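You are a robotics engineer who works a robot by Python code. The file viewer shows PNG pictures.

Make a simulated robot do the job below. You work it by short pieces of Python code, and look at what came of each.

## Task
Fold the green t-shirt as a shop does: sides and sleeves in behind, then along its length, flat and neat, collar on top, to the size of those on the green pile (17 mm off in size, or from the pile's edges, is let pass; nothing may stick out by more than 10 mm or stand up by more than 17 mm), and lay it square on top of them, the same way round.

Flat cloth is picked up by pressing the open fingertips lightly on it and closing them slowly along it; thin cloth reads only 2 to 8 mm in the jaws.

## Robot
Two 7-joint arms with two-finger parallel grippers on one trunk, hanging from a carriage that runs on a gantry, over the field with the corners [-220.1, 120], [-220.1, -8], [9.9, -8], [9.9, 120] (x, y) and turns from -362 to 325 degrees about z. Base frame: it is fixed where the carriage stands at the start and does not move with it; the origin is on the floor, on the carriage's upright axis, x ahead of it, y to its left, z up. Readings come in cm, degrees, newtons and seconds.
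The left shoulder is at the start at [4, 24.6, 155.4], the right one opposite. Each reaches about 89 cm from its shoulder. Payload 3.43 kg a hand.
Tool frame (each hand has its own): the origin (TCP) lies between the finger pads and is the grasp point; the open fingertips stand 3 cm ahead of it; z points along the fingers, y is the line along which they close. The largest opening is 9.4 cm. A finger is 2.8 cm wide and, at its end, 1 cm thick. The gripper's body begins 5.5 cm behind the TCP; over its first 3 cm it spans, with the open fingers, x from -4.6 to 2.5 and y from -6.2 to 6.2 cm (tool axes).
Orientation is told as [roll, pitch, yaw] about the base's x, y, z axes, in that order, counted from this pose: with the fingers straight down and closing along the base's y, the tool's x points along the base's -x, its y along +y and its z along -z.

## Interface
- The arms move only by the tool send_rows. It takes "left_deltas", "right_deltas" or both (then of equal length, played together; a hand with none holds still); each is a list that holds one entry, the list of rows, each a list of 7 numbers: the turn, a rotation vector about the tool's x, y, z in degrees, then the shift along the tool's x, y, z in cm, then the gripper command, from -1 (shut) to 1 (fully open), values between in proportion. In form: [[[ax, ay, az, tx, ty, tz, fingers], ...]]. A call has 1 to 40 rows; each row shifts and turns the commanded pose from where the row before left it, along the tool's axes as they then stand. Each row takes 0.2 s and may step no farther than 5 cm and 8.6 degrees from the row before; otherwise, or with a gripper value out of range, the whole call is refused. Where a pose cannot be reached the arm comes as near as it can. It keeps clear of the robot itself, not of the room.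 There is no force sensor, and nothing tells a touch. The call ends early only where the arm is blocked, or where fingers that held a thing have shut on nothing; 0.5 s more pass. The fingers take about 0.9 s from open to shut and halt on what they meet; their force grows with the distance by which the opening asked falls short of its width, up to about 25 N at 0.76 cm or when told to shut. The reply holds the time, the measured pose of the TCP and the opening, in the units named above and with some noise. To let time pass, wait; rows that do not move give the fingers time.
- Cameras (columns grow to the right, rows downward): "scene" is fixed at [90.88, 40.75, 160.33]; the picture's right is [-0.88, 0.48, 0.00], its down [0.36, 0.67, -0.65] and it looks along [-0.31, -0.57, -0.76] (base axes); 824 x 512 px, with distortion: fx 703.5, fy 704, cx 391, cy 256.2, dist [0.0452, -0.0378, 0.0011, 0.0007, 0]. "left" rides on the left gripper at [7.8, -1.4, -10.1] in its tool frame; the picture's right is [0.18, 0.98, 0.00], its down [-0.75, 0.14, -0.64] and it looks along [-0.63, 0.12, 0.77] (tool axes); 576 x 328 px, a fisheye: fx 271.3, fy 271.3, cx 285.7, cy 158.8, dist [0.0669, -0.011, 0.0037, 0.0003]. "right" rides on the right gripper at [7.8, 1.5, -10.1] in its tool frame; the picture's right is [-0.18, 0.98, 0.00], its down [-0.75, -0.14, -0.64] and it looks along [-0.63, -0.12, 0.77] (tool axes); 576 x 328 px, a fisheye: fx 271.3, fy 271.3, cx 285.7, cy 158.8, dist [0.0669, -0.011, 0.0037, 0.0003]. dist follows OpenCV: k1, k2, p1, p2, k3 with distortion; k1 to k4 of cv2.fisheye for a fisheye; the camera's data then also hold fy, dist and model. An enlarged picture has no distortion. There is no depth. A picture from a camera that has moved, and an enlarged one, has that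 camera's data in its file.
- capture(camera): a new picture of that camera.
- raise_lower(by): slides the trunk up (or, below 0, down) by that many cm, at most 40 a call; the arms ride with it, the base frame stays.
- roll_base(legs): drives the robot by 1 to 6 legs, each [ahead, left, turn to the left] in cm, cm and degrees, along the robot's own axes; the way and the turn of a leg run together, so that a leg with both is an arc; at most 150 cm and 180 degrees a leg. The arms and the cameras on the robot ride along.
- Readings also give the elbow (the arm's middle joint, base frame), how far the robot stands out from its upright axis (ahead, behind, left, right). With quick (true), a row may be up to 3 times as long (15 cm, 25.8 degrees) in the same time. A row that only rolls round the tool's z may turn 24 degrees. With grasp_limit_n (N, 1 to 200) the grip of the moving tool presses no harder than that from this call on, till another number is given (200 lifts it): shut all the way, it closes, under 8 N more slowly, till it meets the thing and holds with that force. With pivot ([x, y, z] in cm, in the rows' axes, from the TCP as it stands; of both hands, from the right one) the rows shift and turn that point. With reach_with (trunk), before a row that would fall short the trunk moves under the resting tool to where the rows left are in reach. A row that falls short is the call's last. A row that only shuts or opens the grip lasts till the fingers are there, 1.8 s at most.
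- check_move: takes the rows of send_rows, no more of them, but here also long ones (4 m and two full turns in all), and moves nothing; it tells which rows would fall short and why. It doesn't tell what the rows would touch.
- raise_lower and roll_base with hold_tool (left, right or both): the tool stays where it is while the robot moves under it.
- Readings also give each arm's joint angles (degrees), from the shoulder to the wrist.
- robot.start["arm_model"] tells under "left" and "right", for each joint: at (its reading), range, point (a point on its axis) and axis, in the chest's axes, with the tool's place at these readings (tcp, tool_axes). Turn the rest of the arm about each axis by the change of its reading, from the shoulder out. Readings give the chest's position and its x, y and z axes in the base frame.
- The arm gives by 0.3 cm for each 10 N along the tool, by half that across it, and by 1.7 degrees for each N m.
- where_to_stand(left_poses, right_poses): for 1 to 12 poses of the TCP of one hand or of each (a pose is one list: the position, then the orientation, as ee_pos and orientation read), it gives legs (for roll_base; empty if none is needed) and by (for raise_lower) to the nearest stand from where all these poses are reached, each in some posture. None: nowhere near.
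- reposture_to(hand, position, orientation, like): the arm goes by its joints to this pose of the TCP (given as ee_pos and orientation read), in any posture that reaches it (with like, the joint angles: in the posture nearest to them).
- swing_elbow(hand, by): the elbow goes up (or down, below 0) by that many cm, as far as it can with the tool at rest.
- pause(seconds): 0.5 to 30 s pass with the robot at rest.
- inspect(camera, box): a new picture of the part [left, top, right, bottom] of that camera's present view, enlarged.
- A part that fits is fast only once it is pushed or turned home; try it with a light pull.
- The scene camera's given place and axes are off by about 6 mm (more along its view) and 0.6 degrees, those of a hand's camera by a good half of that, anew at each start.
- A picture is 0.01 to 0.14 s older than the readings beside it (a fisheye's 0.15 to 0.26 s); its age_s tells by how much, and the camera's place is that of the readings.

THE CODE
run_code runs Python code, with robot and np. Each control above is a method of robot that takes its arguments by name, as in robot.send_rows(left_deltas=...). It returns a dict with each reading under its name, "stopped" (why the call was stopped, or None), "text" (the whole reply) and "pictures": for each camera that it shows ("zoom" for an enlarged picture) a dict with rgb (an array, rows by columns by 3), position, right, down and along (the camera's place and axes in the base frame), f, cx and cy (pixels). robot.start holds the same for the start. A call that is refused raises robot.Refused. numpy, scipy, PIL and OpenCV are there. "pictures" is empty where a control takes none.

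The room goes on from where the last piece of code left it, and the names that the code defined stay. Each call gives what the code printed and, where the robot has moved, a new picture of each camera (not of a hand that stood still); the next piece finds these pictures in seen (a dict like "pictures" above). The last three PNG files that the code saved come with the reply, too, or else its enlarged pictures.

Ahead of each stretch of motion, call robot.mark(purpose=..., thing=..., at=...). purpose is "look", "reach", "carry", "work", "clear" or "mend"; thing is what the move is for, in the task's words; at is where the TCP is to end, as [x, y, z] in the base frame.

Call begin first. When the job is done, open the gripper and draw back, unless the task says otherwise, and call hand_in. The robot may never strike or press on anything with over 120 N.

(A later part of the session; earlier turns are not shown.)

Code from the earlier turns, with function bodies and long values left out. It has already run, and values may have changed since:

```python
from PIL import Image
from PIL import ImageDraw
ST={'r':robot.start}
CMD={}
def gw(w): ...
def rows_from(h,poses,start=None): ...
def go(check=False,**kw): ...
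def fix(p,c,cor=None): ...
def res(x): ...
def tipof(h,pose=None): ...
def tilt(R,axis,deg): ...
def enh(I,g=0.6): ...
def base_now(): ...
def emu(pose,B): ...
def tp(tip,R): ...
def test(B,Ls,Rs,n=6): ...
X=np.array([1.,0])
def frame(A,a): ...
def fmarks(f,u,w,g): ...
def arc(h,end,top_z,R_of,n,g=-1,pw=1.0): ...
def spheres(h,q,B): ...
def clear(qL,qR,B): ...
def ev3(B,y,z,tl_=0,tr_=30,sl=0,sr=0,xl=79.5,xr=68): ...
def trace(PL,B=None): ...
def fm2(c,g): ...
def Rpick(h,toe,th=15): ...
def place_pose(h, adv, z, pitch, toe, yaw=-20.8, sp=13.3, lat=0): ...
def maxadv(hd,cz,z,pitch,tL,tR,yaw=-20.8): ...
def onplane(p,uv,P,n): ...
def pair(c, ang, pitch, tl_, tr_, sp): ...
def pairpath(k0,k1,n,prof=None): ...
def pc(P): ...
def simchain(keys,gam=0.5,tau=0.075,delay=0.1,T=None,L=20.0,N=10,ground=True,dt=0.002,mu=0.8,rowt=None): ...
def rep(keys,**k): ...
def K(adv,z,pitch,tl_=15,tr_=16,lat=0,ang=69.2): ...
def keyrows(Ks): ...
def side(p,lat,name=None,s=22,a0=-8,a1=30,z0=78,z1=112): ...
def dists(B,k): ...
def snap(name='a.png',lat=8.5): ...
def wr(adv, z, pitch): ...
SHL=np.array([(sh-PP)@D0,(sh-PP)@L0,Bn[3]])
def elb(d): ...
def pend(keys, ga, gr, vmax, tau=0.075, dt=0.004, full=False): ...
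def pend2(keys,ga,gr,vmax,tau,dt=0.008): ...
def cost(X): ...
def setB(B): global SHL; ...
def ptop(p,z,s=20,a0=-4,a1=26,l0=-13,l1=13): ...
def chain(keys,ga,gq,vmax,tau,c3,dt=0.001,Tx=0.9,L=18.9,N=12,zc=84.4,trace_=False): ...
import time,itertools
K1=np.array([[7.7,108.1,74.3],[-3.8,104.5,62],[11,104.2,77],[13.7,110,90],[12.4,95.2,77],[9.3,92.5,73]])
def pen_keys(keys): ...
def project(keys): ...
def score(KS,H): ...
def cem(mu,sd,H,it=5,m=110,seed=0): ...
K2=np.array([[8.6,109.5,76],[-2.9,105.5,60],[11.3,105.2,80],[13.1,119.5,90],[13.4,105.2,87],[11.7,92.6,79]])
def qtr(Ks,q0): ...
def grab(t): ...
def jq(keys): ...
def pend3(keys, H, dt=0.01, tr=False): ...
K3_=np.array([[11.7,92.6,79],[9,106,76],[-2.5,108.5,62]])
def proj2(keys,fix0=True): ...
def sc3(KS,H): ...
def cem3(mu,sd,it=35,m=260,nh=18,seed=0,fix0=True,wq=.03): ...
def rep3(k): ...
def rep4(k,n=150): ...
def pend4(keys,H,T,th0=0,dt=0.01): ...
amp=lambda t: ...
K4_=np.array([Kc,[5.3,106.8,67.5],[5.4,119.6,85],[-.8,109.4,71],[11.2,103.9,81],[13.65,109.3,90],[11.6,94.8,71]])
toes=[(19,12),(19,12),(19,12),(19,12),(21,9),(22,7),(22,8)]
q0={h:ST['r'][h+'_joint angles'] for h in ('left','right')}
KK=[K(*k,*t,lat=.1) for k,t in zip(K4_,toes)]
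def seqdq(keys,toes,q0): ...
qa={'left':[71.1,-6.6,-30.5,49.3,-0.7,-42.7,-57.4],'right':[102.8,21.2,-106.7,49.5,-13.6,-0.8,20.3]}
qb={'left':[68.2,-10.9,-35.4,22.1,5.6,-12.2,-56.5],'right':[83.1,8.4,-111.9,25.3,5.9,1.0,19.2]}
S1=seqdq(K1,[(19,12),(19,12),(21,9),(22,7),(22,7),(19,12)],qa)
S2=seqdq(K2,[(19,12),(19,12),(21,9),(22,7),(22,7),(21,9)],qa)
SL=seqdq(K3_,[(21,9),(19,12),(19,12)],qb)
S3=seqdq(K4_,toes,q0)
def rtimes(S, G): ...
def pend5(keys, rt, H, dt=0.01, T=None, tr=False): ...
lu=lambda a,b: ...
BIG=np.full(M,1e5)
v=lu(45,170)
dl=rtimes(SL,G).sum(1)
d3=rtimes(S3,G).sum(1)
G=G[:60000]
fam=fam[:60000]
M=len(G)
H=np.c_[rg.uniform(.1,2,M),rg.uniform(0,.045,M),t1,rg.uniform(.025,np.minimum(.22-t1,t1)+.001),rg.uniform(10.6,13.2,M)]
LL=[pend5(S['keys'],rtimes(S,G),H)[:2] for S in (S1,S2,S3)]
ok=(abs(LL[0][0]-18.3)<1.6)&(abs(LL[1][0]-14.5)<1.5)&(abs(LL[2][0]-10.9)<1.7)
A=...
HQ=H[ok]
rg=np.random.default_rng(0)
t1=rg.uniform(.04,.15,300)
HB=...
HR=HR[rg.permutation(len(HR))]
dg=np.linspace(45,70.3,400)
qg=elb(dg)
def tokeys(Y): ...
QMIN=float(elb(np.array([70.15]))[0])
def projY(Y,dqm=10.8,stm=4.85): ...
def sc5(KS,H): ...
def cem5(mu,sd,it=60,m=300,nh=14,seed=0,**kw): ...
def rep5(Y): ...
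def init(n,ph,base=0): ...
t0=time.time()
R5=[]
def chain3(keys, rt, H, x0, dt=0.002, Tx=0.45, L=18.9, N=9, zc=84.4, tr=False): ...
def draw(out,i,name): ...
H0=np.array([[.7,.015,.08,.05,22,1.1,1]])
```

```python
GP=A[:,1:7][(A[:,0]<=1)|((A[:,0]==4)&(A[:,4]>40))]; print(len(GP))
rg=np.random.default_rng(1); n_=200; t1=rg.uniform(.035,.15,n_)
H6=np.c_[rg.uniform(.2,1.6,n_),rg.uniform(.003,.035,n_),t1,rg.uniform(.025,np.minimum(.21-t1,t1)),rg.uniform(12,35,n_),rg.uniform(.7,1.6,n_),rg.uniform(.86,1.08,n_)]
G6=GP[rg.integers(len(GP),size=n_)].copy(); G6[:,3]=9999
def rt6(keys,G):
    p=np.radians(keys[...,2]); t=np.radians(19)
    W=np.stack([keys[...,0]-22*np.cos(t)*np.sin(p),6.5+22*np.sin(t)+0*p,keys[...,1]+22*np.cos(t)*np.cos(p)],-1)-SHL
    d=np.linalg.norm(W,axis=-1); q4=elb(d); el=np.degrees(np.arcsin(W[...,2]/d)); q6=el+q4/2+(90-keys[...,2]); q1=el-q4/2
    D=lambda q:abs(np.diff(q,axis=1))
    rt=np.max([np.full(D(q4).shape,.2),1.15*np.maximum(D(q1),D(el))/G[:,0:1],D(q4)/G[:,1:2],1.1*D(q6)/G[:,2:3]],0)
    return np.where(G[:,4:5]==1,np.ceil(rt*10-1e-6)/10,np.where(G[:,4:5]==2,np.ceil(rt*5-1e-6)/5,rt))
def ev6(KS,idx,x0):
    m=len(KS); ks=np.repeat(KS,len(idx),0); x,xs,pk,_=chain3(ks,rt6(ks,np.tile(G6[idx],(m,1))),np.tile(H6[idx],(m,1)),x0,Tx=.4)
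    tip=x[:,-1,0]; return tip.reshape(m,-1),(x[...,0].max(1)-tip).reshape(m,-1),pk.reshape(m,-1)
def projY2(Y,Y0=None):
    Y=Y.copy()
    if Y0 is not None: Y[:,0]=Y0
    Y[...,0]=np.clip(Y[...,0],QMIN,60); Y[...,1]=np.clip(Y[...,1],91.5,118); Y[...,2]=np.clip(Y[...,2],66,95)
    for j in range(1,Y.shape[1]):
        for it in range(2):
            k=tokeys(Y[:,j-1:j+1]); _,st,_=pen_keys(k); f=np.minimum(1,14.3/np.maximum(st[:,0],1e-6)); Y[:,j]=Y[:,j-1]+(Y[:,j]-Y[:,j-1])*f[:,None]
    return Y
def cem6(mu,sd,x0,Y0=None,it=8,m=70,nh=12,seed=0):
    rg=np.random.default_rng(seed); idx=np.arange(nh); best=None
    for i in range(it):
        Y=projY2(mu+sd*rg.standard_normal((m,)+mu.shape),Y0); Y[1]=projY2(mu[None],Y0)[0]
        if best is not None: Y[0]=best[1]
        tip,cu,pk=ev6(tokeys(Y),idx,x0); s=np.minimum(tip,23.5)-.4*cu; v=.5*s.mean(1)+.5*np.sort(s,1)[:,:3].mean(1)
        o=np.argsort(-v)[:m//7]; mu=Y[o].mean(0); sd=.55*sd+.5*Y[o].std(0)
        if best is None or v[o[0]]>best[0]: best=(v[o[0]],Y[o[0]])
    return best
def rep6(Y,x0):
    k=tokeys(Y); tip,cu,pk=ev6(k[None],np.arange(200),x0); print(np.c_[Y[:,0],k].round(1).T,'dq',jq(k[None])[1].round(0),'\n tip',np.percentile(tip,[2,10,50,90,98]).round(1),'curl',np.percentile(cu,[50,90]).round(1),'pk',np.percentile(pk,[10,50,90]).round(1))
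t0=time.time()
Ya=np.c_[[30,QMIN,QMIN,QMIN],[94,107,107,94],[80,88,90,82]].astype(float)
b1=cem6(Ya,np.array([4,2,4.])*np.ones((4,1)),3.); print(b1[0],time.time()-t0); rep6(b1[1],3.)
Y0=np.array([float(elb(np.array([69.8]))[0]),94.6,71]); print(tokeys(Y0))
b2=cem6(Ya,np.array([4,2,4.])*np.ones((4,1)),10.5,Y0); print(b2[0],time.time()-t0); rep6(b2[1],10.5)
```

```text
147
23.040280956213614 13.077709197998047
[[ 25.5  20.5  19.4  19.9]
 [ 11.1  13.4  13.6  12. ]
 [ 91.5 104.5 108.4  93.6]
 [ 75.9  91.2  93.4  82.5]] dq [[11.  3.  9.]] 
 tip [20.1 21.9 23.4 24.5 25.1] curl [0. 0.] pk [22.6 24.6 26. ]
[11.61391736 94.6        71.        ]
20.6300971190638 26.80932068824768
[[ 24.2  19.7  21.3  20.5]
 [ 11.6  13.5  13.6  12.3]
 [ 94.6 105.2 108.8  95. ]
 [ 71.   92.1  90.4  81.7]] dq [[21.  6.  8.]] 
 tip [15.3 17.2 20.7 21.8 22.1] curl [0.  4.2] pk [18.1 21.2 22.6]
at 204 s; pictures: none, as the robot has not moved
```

```python
from scipy.interpolate import CubicSpline
wp=np.array([[11.6,94.6,71],[10.6,100,73],[9,104.4,74],[6,106.1,74],[3.2,105.7,73],[1.6,103.8,72],[1.4,101.2,72],[3.6,97.5,72],[7.5,94,74],[11.1,91.7,76]])
tt_=np.array([0,2,3.6,5.2,6.8,8.4,9.8,11.6,13.4,16]); cs=CubicSpline(tt_,wp,bc_type='natural'); KLp=cs(np.arange(17))
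print(KLp.round(1).T,'\n',jq(KLp[None])[1].round(0),pen_keys(KLp[None])[1].round(1))
x,xs,pk,out=chain3(KLp,np.full((60,16),.2),H6[:60],10.5,tr=True); print(np.percentile(x[:,-1,0],[2,25,50,75,98]).round(1)); draw(out[::3],0,'a.png')
def toe_at(d): return (np.interp(d,[66,69.5],[19,22]),np.interp(d,[66,69.5],[12,8]))
dd=pen_keys(KLp[None])[0][0]; KLk=[K(*k,*toe_at(d),lat=.1) for k,d in zip(KLp,dd)]; print([dists(base_now(),k) for k in KLk[-3:]])
PL=keyrows(KLk[1:]); _=trace(PL)
```

```text
[[ 11.6  11.2  10.6   9.8   8.3   6.4   4.5   2.9   1.9   1.3   1.5   2.6   4.4   6.7   8.6  10.   11.1]
 [ 94.6  97.2 100.  102.9 105.1 106.  106.1 105.5 104.4 102.8 100.8  98.8  96.7  94.7  93.2  92.3  91.7]
 [ 71.   72.1  73.   73.7  74.1  74.1  73.6  72.8  72.2  72.   72.   71.8  72.3  73.5  74.6  75.4  76. ]] 
 [[7. 6. 5. 7. 7. 6. 4. 3. 2. 2. 3. 6. 8. 9. 8. 9.]] [[2.6 2.8 3.  2.6 2.2 1.9 1.6 1.5 1.7 2.  2.3 2.8 3.  2.4 1.7 1.3]]
[1.7 4.5 4.9 5.2 5.8]
Traceback (most recent call last):
  File "code82", line 3, in dists
    P=pair(*k); o=[]
  File "code74", line 9, in pair
    return {h:tp(np.array(c)+(1 if h=='left' else -1)*sp/2*l,Rz@Rpick(h,toe,-pitch))+(-1,) for h,toe in (('left',tl_),('right',tr_))}
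                                                                ~~~~~^^^^^^^^^^^^^^
  File "code65", line 5, in Rpick
    return tilt(tilt(R,Y,toe if h=='left' else -toe),X,th)
                ~~~~^^^^^^^^^^^^^^^^^^^^^^^^^^^^^^^^
  File "code21", line 11, in tilt
    def tilt(R,axis,deg): return Rot.from_rotvec(np.r_[axis,0][:3]*np.radians(deg)).as_matrix()@R
                                                 ~~~~~^^^^^^^^
ValueError: all the input arrays must have same number of dimensions, but the array at index 0 has 2 dimension(s) and the array at index 1 has 1 dimension(s)
at 204 s; pictures: a.png
```

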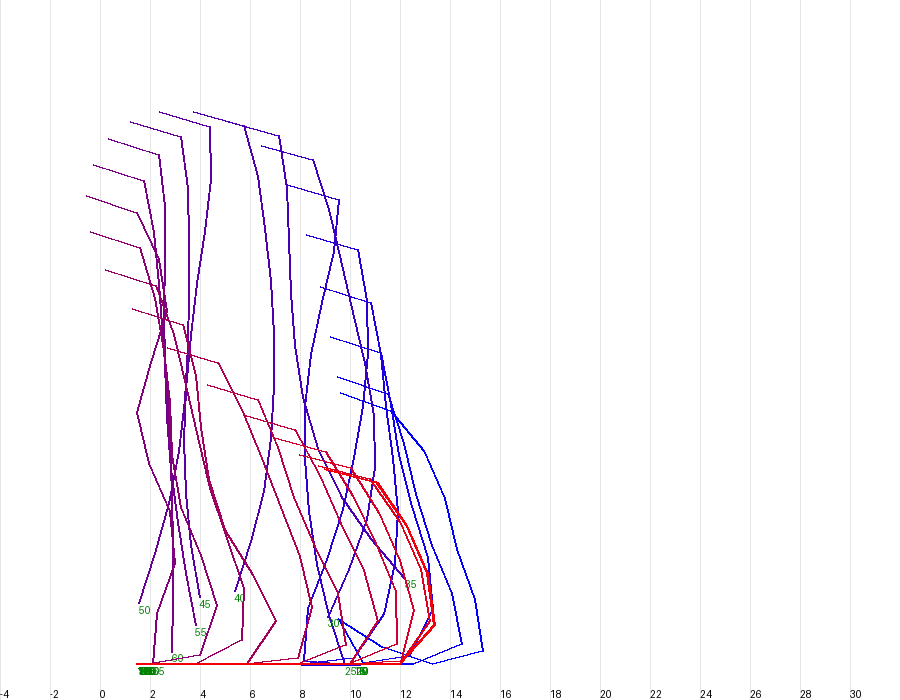

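```python
print(X); Y=np.array([0.,1.]) if len(X)==2 else np.array([0.,1.,0.])
P=pair(*KK[-1]); print({h:(np.abs(P[h][0]-CMD[h][0]).max().round(3),np.abs(P[h][1]-CMD[h][1]).max().round(4)) for h in P})
wp[3:9,0]-=np.array([.4,.8,1,1,.9,.4]); cs=CubicSpline(tt_,wp,bc_type='natural'); KLp=cs(np.arange(17))
print(jq(KLp[None])[1].round(0))
dd=pen_keys(KLp[None])[0][0]; KLk=[K(*k,*toe_at(d),lat=.1) for k,d in zip(KLp,dd)]; print([dists(base_now(),k) for k in KLk[-3:]])
PL=keyrows(KLk[1:]); _=trace(PL)
print(robot.check_move(left_deltas=[rows_from('left',PL['left'])],right_deltas=[rows_from('right',PL['right'])])['text'])
```

```text
[1. 0.]
{'left': (np.float64(0.0), np.float64(0.0)), 'right': (np.float64(0.0), np.float64(0.0))}
[[ 7.  5.  5.  7.  8.  7.  5.  3.  2.  2.  3.  6.  9. 10.  9. 10.]]
[[66.8, 66.5], [68.3, 68.0], [69.5, 69.2]]
[(9.4, 0), (9.6, 0), (10.3, 0), (9.2, 0), (9.9, 0), (9.5, 0), (10.0, 0), (9.2, 0), (9.1, 0), (9.4, 0), (9.9, 0), (8.8, 0), (7.9, 0), (9.9, 0), (8.3, 0), (9.0, 0)]
{'left': array([ 66.,  -8., -37.,  28.,   2., -16., -53.]), 'right': array([  84.,   10., -110.,   30.,    1.,   -2.,   18.])}
every row is in reach
at 204 s; pictures: scene
```

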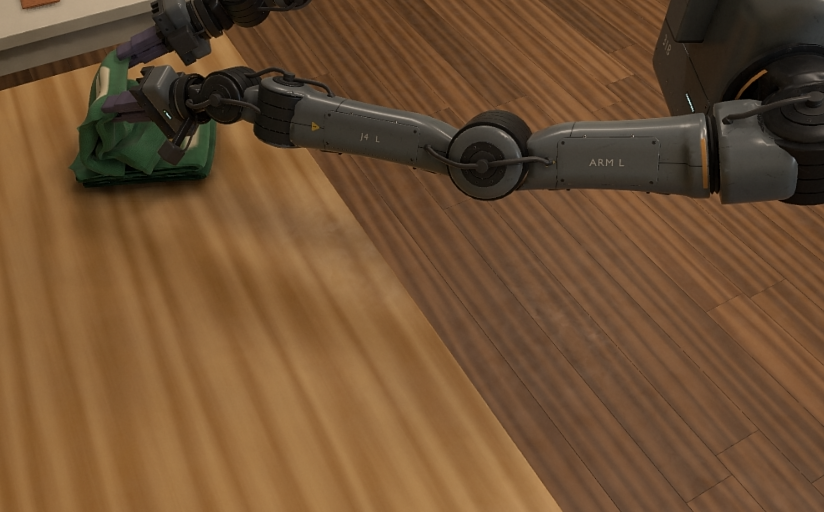

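```python
t_a=robot.pause(seconds=.5)['time']; print(t_a)
robot.mark(purpose='mend',thing='green t-shirt',at=[float(v) for v in PL['right'][-1][0].round(1)])
r=go(**PL)
snap()
```

```text
204.8
t 209.3 stopped None chest [9.95, -7.67, 109.84] base [9.56, -7.82, -29.8]
  left [85.85, -50.59, 92.37] [76.9, -5.2, -132.0] w 0.75 q [66.2, -8.5, -36.4, 28.2, 2.2, -17.1, -54.1]
  right [80.52, -64.06, 92.39] [-76.2, -1.9, 77.0] w 0.66 q [84.6, 11.1, -109.9, 31.6, 1.0, -2.5, 17.8]
  err left [-0.05 -0.04 -0.  ]
  err right [-0.04  0.04 -0.03]
at 209 s; pictures: scene, right, left, a.png, b.png
```

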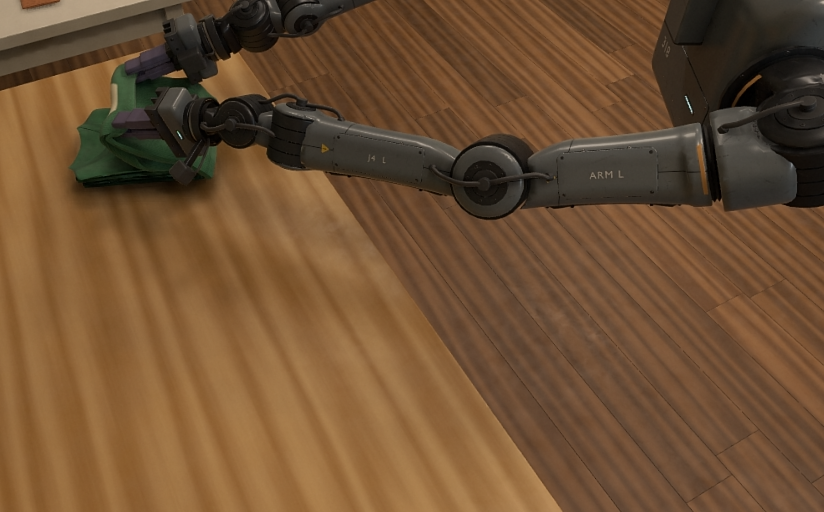

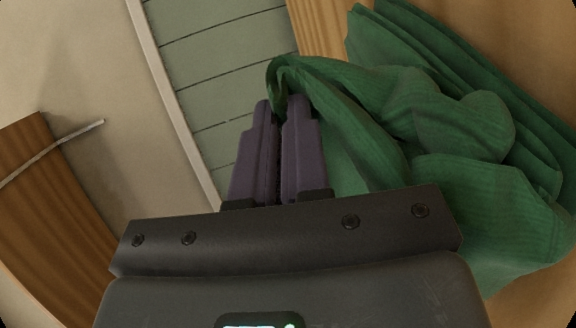

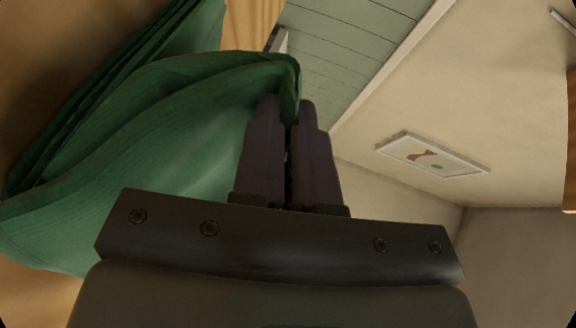

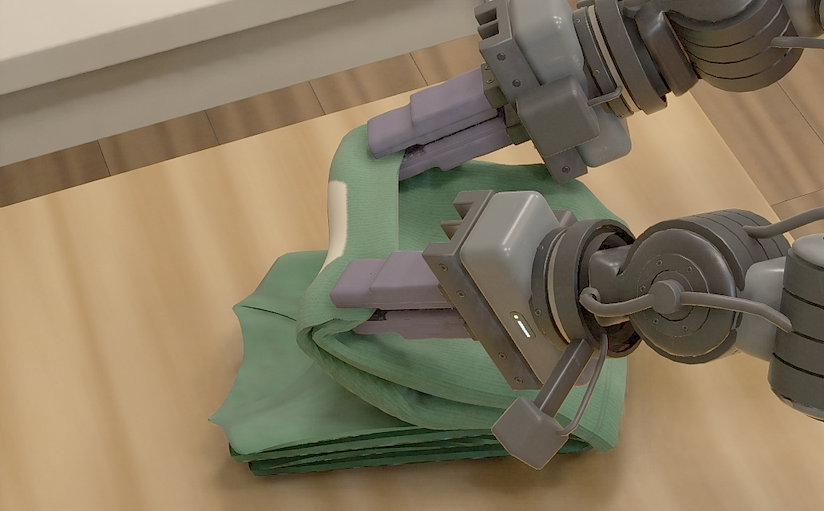

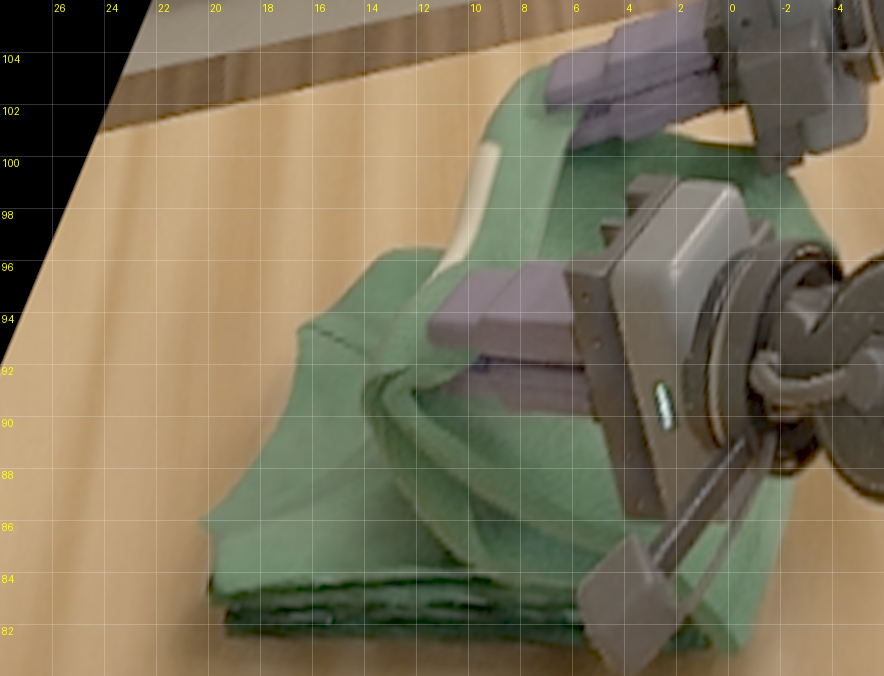

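```python
d_=pen_keys(KLp[None])[0][0,-1]; Y0=np.array([float(elb(np.array([d_]))[0]),91.7,76]); print(Y0,tokeys(Y0))
G6b=G6.copy(); G6[::4,:3]*=.8
def ev6(KS,idx,x0):
    m=len(KS); ks=np.repeat(KS,len(idx),0); xx=np.tile(x0+np.array([-1,1.5,0])[idx%3],m); x,xs,pk,_=chain3(ks,rt6(ks,np.tile(G6[idx],(m,1))),np.tile(H6[idx],(m,1)),xx,Tx=.4)
    tip=x[:,-1,0]; return tip.reshape(m,-1),(x[...,0].max(1)-tip).reshape(m,-1),pk.reshape(m,-1)
rep6(projY2(b1[1][None],Y0)[0],.5)
b3=cem6(b1[1],np.array([3,1.5,3.])*np.ones((4,1)),.5,Y0,it=9,nh=16); print(b3[0]); rep6(b3[1],.5)
```

```text
[26.05222802 91.7        76.        ] [11.09968877 91.7        76.        ]
[[ 26.1  20.5  19.4  19.9]
 [ 11.1  13.4  13.6  12. ]
 [ 91.7 104.5 108.4  93.6]
 [ 76.   91.2  93.4  82.5]] dq [[12.  3.  9.]] 
 tip [20.8 21.7 23.1 24.3 24.6] curl [0. 0.] pk [23.3 24.9 26.6]
23.294312111055262
[[ 26.1  20.5  19.6  19.7]
 [ 11.1  13.4  13.6  11.7]
 [ 91.7 104.5 106.8  91.9]
 [ 76.   90.5  91.9  78. ]] dq [[11.  2.  8.]] 
 tip [20.4 22.3 24.2 25.4 26.1] curl [0. 0.] pk [23.1 25.  26.4]
at 209 s; pictures: none, as the robot has not moved
```

```python
Yf=np.array([Y0,[20.6,104.4,89.5],[19.7,107.6,91],[20.3,93.3,80]]); rep6(Yf,.5); K5_=tokeys(Yf); print(pen_keys(K5_[None])[1])
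KK=[K(*k,22,t,lat=.1) for k,t in zip(K5_,(8,7,7,7))]; print([dists(base_now(),k) for k in KK])
PL=keyrows(KK[1:]); print(np.diff(qtr(KK,{h:ST['r'][h+'_joint angles'] for h in PL}),axis=0).round(0))
c=robot.check_move(left_deltas=[rows_from('left',PL['left'])],right_deltas=[rows_from('right',PL['right'])])['text']; print(c)
if 'every row is in reach' in c:
    t_a=robot.pause(seconds=.5)['time']; print(t_a)
    robot.mark(purpose='carry',thing='green t-shirt onto the green pile',at=[float(v) for v in PL['right'][-1][0].round(1)])
    r=go(**PL,quick=True); snap()
```

```text
[[ 26.1  20.6  19.7  20.3]
 [ 11.1  13.4  13.7  12. ]
 [ 91.7 104.4 107.6  93.3]
 [ 76.   89.5  91.   80. ]] dq [[10.  3.  9.]] 
 tip [20.8 22.2 23.5 24.4 24.9] curl [0. 0.] pk [23.4 24.9 26.5]
[[12.24130489  3.1346054  13.85321446]]
[[69.4, 69.1], [69.9, 69.7], [70.0, 69.8], [69.9, 69.6]]
[[  9.  -2.  -2.  -6.   4.   7.  -2.   5.  -3.   1.  -7.   7.   0.  -1.]
 [  3.   0.   0.  -1.  -1.   0.   0.   2.  -1.   0.  -1.  -1.   1.   0.]
 [-10.   0.   1.   1.  -1.  -1.   2.  -7.   2.  -1.   3.  -2.  -1.   1.]]
every row is in reach
209.8
t 211.8 stopped None chest [9.93, -7.68, 110.12] base [9.56, -7.82, -29.8]
  left [86.72, -50.94, 93.93] [80.6, -4.0, -132.5] w 0.75 q [70.0, -10.6, -37.5, 19.8, 3.9, -10.2, -53.9]
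  right [81.28, -64.33, 93.83] [-80.0, -1.3, 76.0] w 0.63 q [83.4, 8.3, -110.2, 26.6, 4.7, -2.6, 17.7]
  err left [ 0.04 -0.09  0.15]
  err right [-0.07  0.01  0.01]
at 212 s; pictures: scene, right, left, a.png, b.png
```

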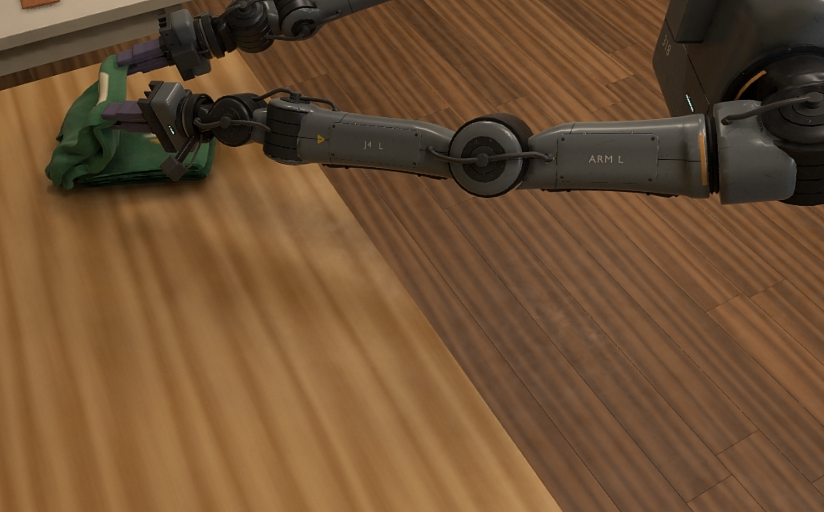

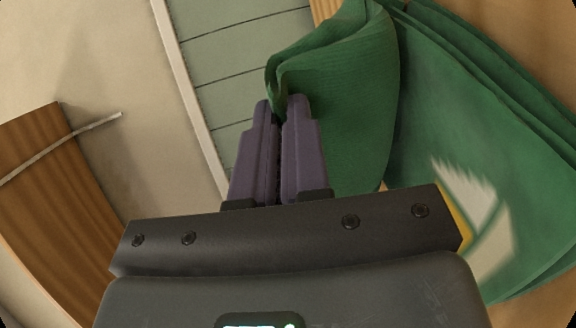

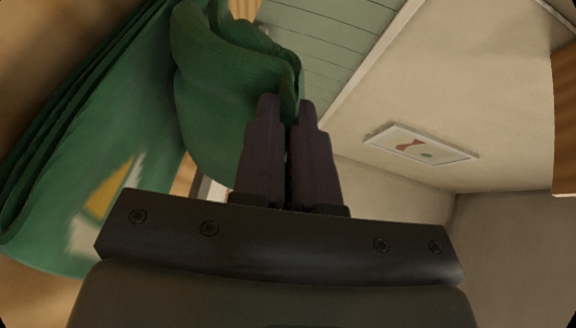

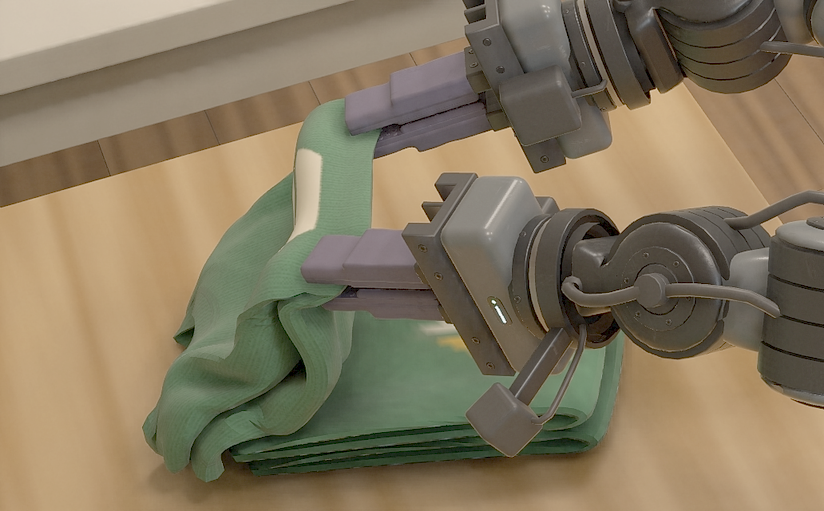

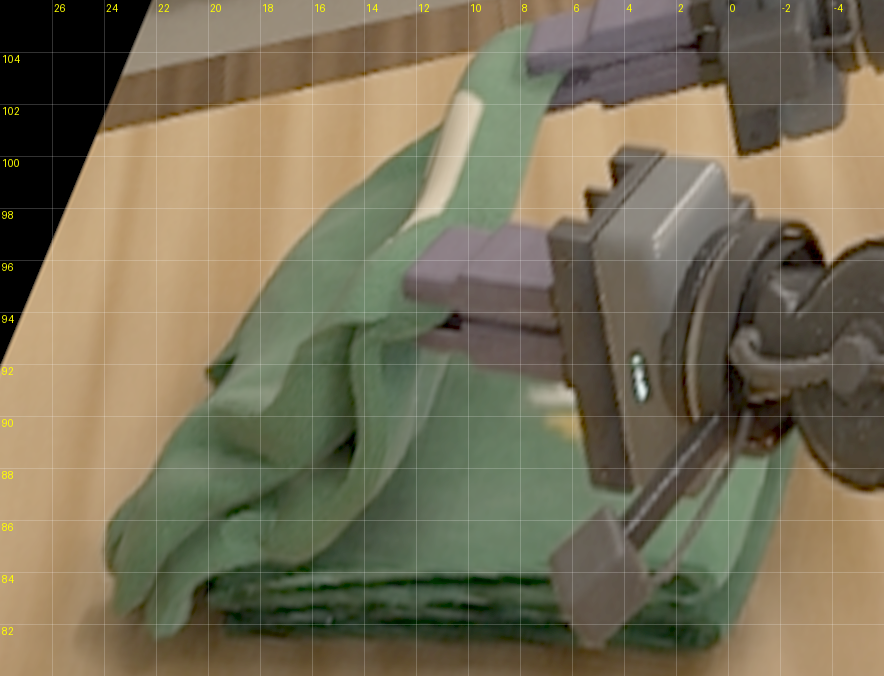

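```python
Ka=KK[-1]; Kb=K(4.4,87.6,70,15,16,lat=.1)
PL=pairpath(Ka,Kb,9); _=trace(PL)
def lowpts(k):
    P=pair(*k); o=[]
    for h in P:
        p,R=P[h][:2]; pts=np.array([[x,y,z] for x in(-4.6,2.5) for y in(-6.2,6.2) for z in(-5.5,-8.5)]); W=p+pts@R.T; o.append(pc(W[W[:,2].argmin()])[0].tolist())
    return o
print(lowpts(Kb),lowpts(K(1.5,85.2,66,12,20,lat=.1)))
robot.mark(purpose='carry',thing='green t-shirt onto the green pile',at=[float(v) for v in PL['right'][-1][0].round(1)])
r=go(**PL); snap()
p=fix(robot.capture(camera='scene')['pictures']['scene'],'scene'); ptop(p,85,s=24).save('c.png')
```

```text
[(9.3, 0), (9.5, 0), (8.5, 0), (9.2, 0), (9.0, 0), (8.9, 0), (9.3, 0), (8.3, 0), (9.4, 0)]
{'left': array([ 52.,  -5., -41.,  54.,  13., -38., -57.]), 'right': array([  87.,   26., -113.,   56.,    2.,   -3.,   18.])}
[[-4.8, 11.2, 84.4], [-4.8, -11.2, 84.3]] [[-8.1, 10.8, 82.7], [-7.5, -11.7, 82.4]]
t 214.8 stopped None chest [9.93, -7.67, 110.12] base [9.56, -7.82, -29.8]
  left [79.37, -48.54, 88.52] [70.8, -5.1, -124.8] w 0.75 q [52.3, -4.8, -41.6, 53.8, 13.5, -37.8, -56.9]
  right [74.27, -62.14, 88.56] [-70.7, -5.5, 84.1] w 0.63 q [86.2, 26.4, -110.6, 56.7, 0.6, -3.4, 16.7]
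  err left [-0.12 -0.05 -0.07]
  err right [-0.04  0.03 -0.03]
at 215 s; pictures: scene, right, left, a.png, b.png, c.png
```

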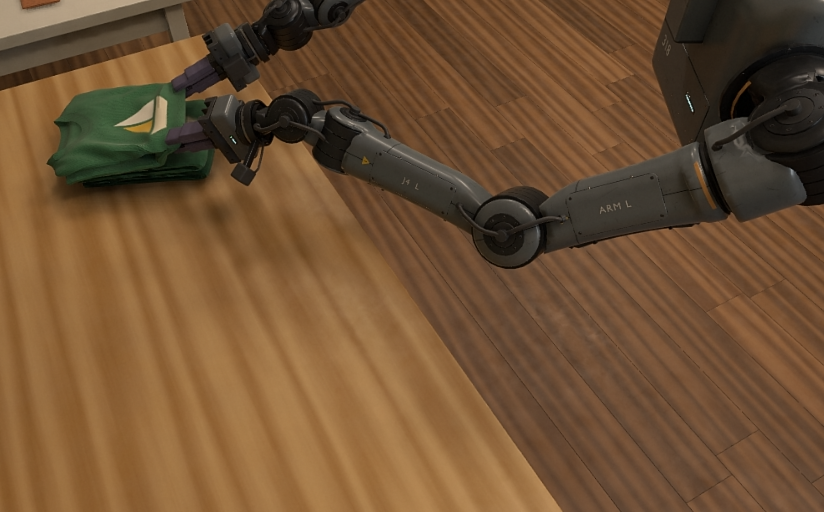

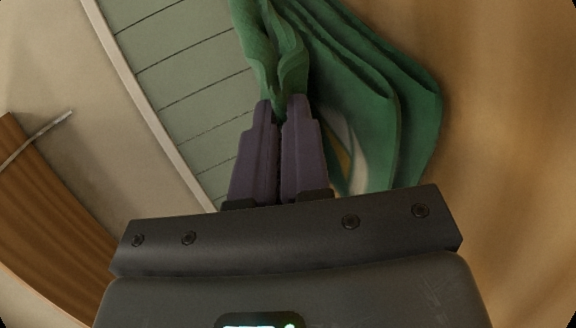

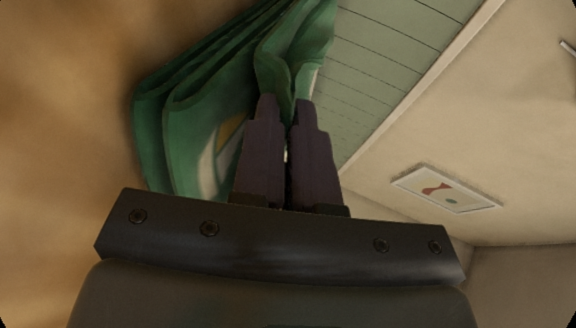

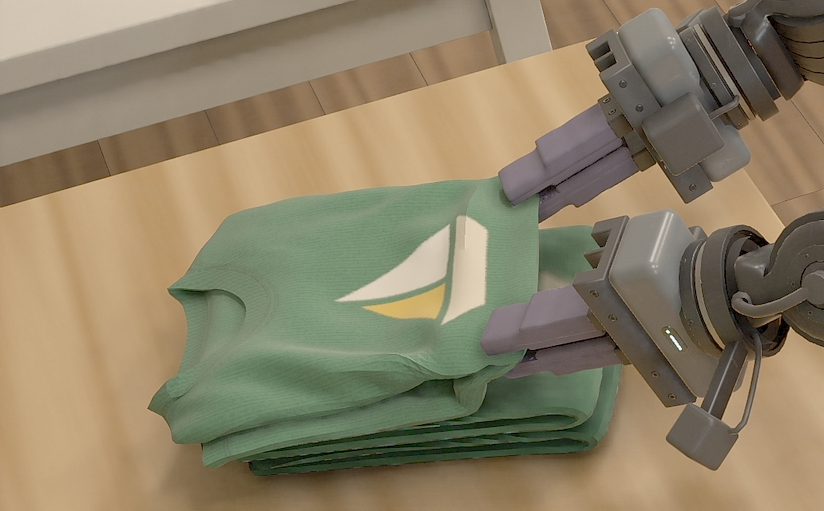

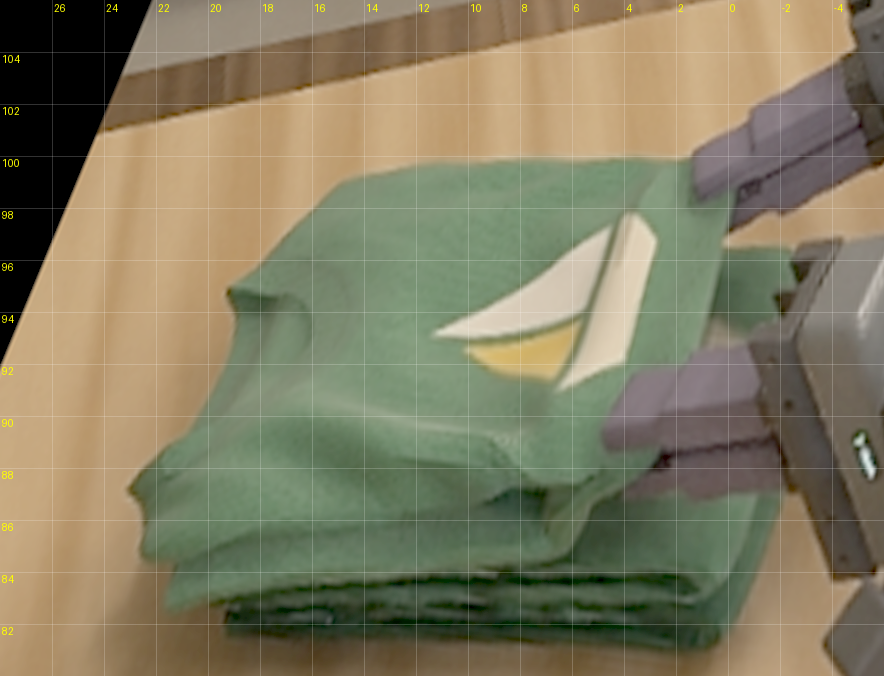

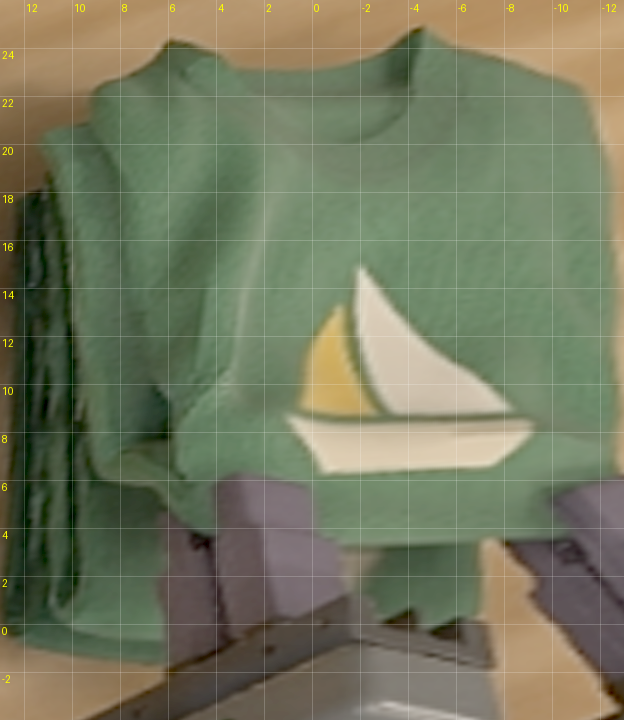

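```python
Kc_=K(1.65,85.35,66,10,22,lat=.1)
PL=pairpath(Kb,Kc_,6); _=trace(PL); print(lowpts(Kc_))
robot.mark(purpose='carry',thing='green t-shirt onto the green pile',at=[float(v) for v in PL['right'][-1][0].round(1)])
r=go(**PL); snap()
p=fix(robot.capture(camera='scene')['pictures']['scene'],'scene'); ptop(p,85.7,s=24).save('c.png')
```

```text
[(9.4, 0), (9.1, 0), (9.4, 0), (9.8, 0), (10.7, 0), (9.8, 0)]
{'left': array([ 50.,  -5., -45.,  57.,  20., -46., -58.]), 'right': array([  86.,   30., -111.,   60.,    0.,    4.,   17.])}
[[-8.1, 10.5, 82.9], [-7.2, -11.9, 82.5]]
t 216.5 stopped None chest [9.99, -7.72, 110.11] base [9.56, -7.82, -29.8]
  left [76.87, -47.85, 86.6] [66.5, -4.0, -119.9] w 0.75 q [49.8, -6.1, -44.4, 56.9, 21.3, -45.7, -59.9]
  right [71.85, -61.59, 86.57] [-67.8, -8.6, 89.4] w 0.63 q [86.3, 29.9, -112.6, 59.9, 1.4, 3.5, 17.7]
  err left [ 0.02 -0.09  0.05]
  err right [ 0.06 -0.06  0.09]
at 216 s; pictures: scene, right, left, a.png, b.png, c.png
```

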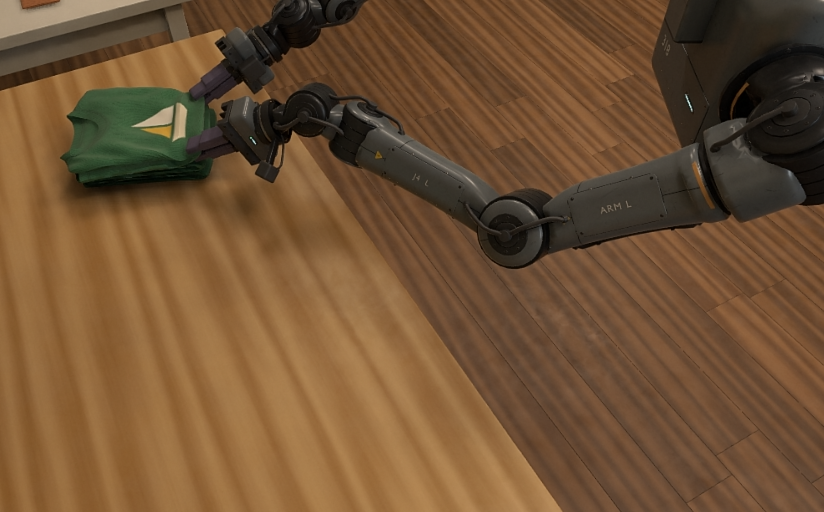

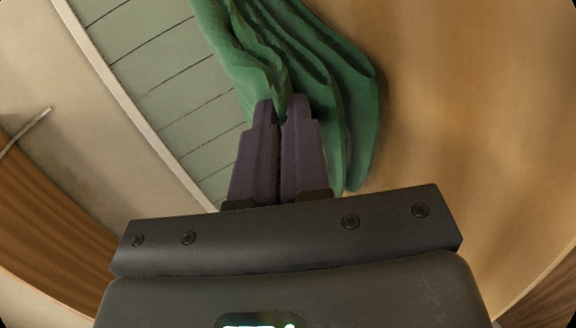

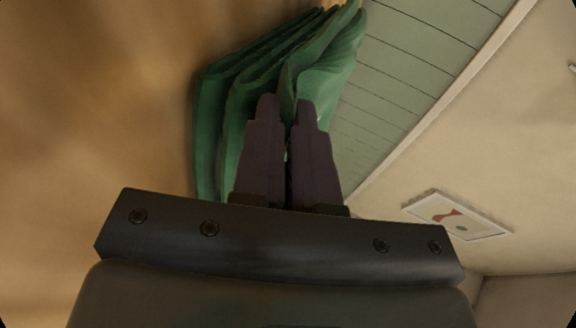

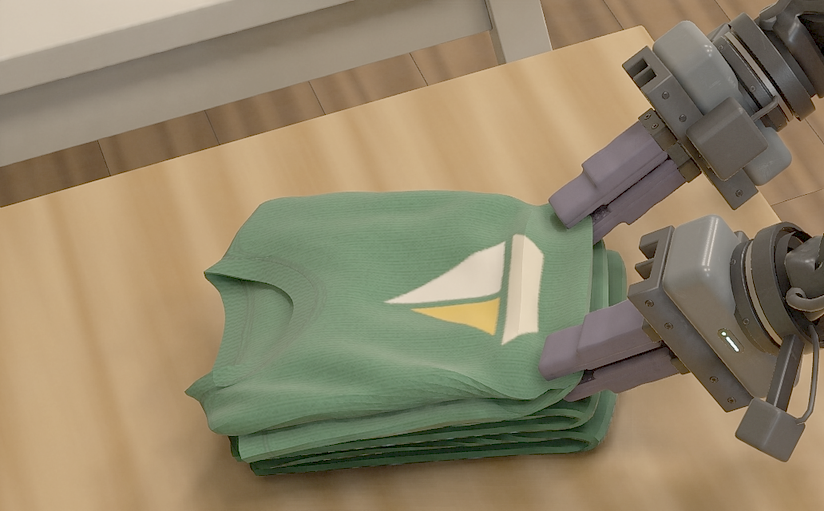

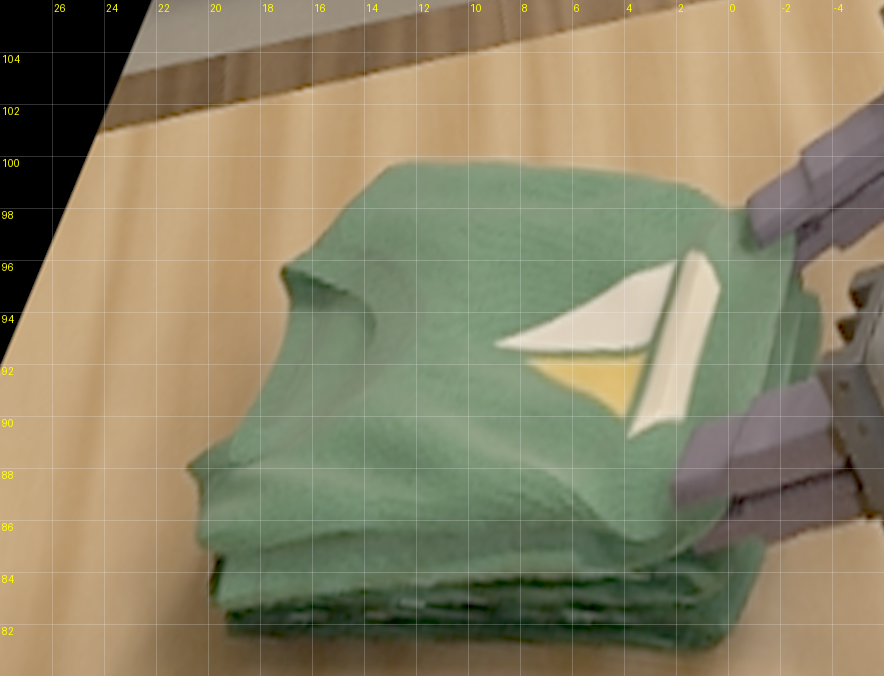

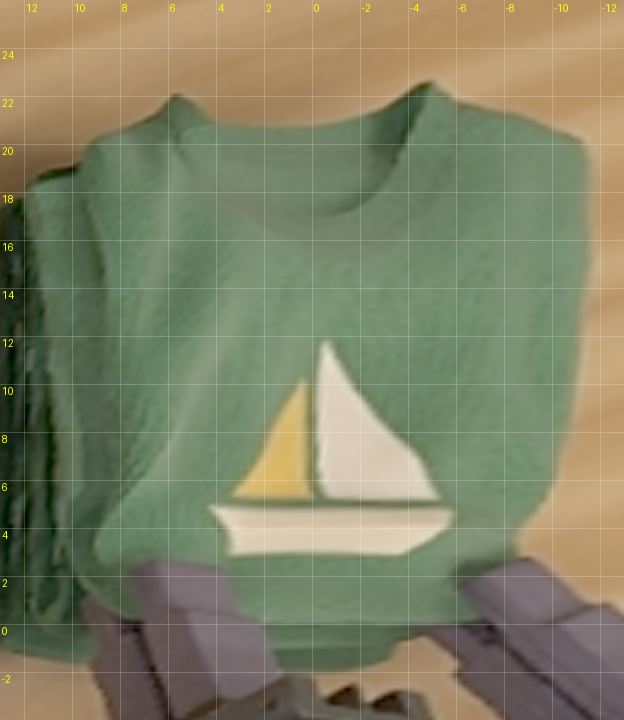

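```python
Kd=K(1.25,85.3,66,10,22,lat=.05); Pd=pair(*Kd)
PL=pairpath(Kc_,Kd,2)
for h in PL:
    p,R=Pd[h][:2]; up=R[:,1]*np.sign(R[2,1])
    PL[h].append((p,R,-1))
    for w in (1.3,2.0,2.8,3.7): PL[h].append((p+up*(w-.7)/2*.95,R,gw(w)))
    p1=PL[h][-1][0]; PL[h].append((p1,R,gw(3.7)))
    for s in (.5,1.4,2.5,3.6,4.6,5.3): PL[h].append((p1-R[:,2]*s,R,gw(3.7)))
robot.mark(purpose='clear',thing='green t-shirt',at=[float(v) for v in PL['right'][-1][0].round(1)])
r=go(**PL); snap()
p=fix(robot.capture(camera='scene')['pictures']['scene'],'scene'); ptop(p,86,s=24).save('c.png')
```

```text
t 219.9 stopped None chest [9.95, -7.68, 110.01] base [9.56, -7.82, -29.8]
  left [72.78, -45.36, 89.9] [66.3, -3.9, -119.8] w 3.75 q [46.4, -1.2, -48.3, 73.8, 27.2, -56.9, -63.7]
  right [67.04, -61.95, 89.81] [-67.7, -8.7, 89.4] w 3.75 q [92.1, 40.1, -113.9, 75.3, -0.8, -0.5, 17.4]
  err left [-0.09 -0.04 -0.03]
  err right [-0.   -0.05  0.08]
at 220 s; pictures: scene, right, left, a.png, b.png, c.png
```

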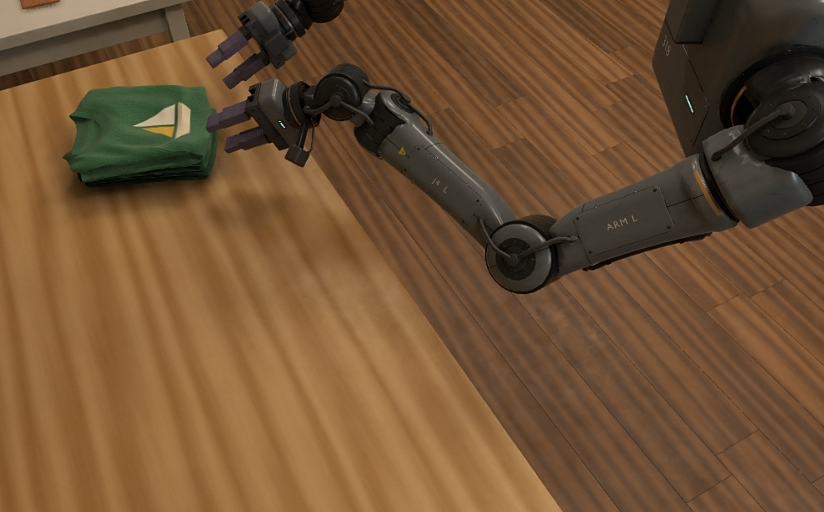

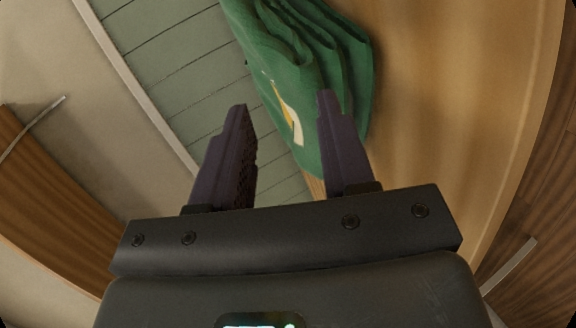

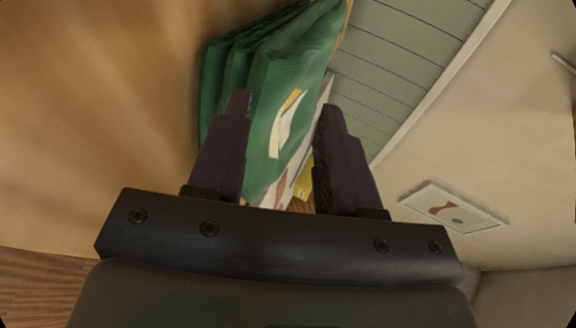

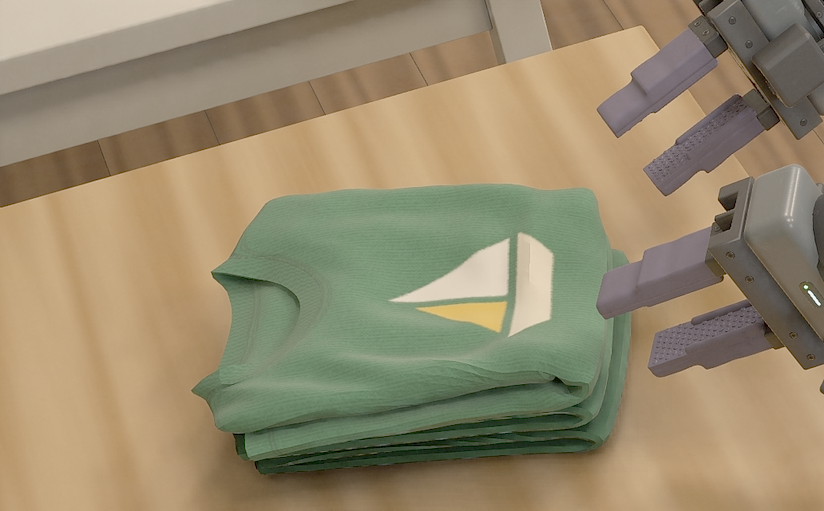

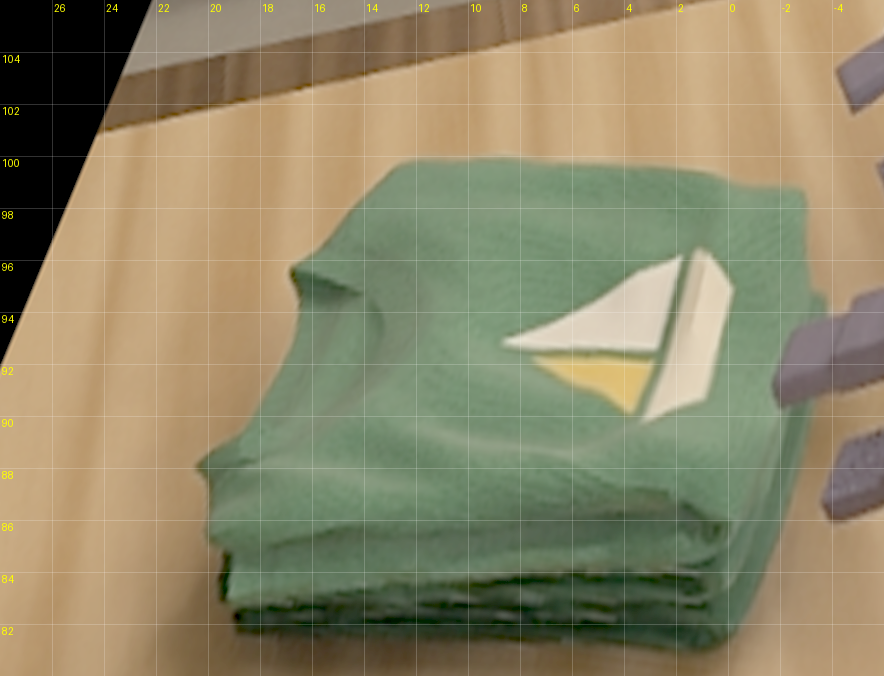

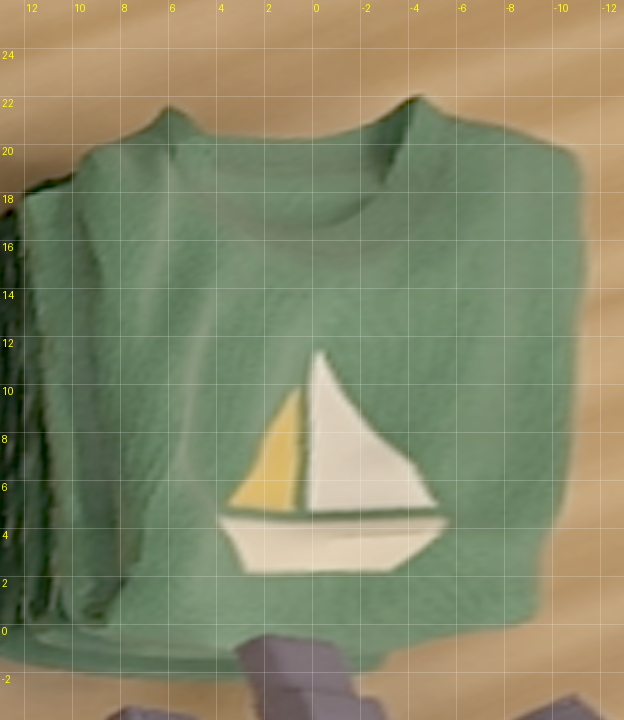

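```python
zl=robot.inspect(camera='left',box=[170,0,400,210])['pictures']['zoom']; zr=robot.inspect(camera='right',box=[190,0,420,210])['pictures']['zoom']
zs=robot.inspect(camera='scene',box=[55,75,225,195])['pictures']['zoom']
zl=fix(zl,'left');zr=fix(zr,'right');zs=fix(zs,'scene')
for n,p in (('a',zl),('b',zr),('c',zs)): enh(Image.fromarray(p['rgb']),.5).save(n+'.png'); print(p['rgb'].shape,pc(p['position']))
```

```text
(576, 576, 3) [[-14.2  17.3  92.4]]
(576, 576, 3) [[-12.1 -21.   91.3]]
(511, 824, 3) [[-18.3  95.8 161. ]]
at 220 s; pictures: a.png, b.png, c.png
```

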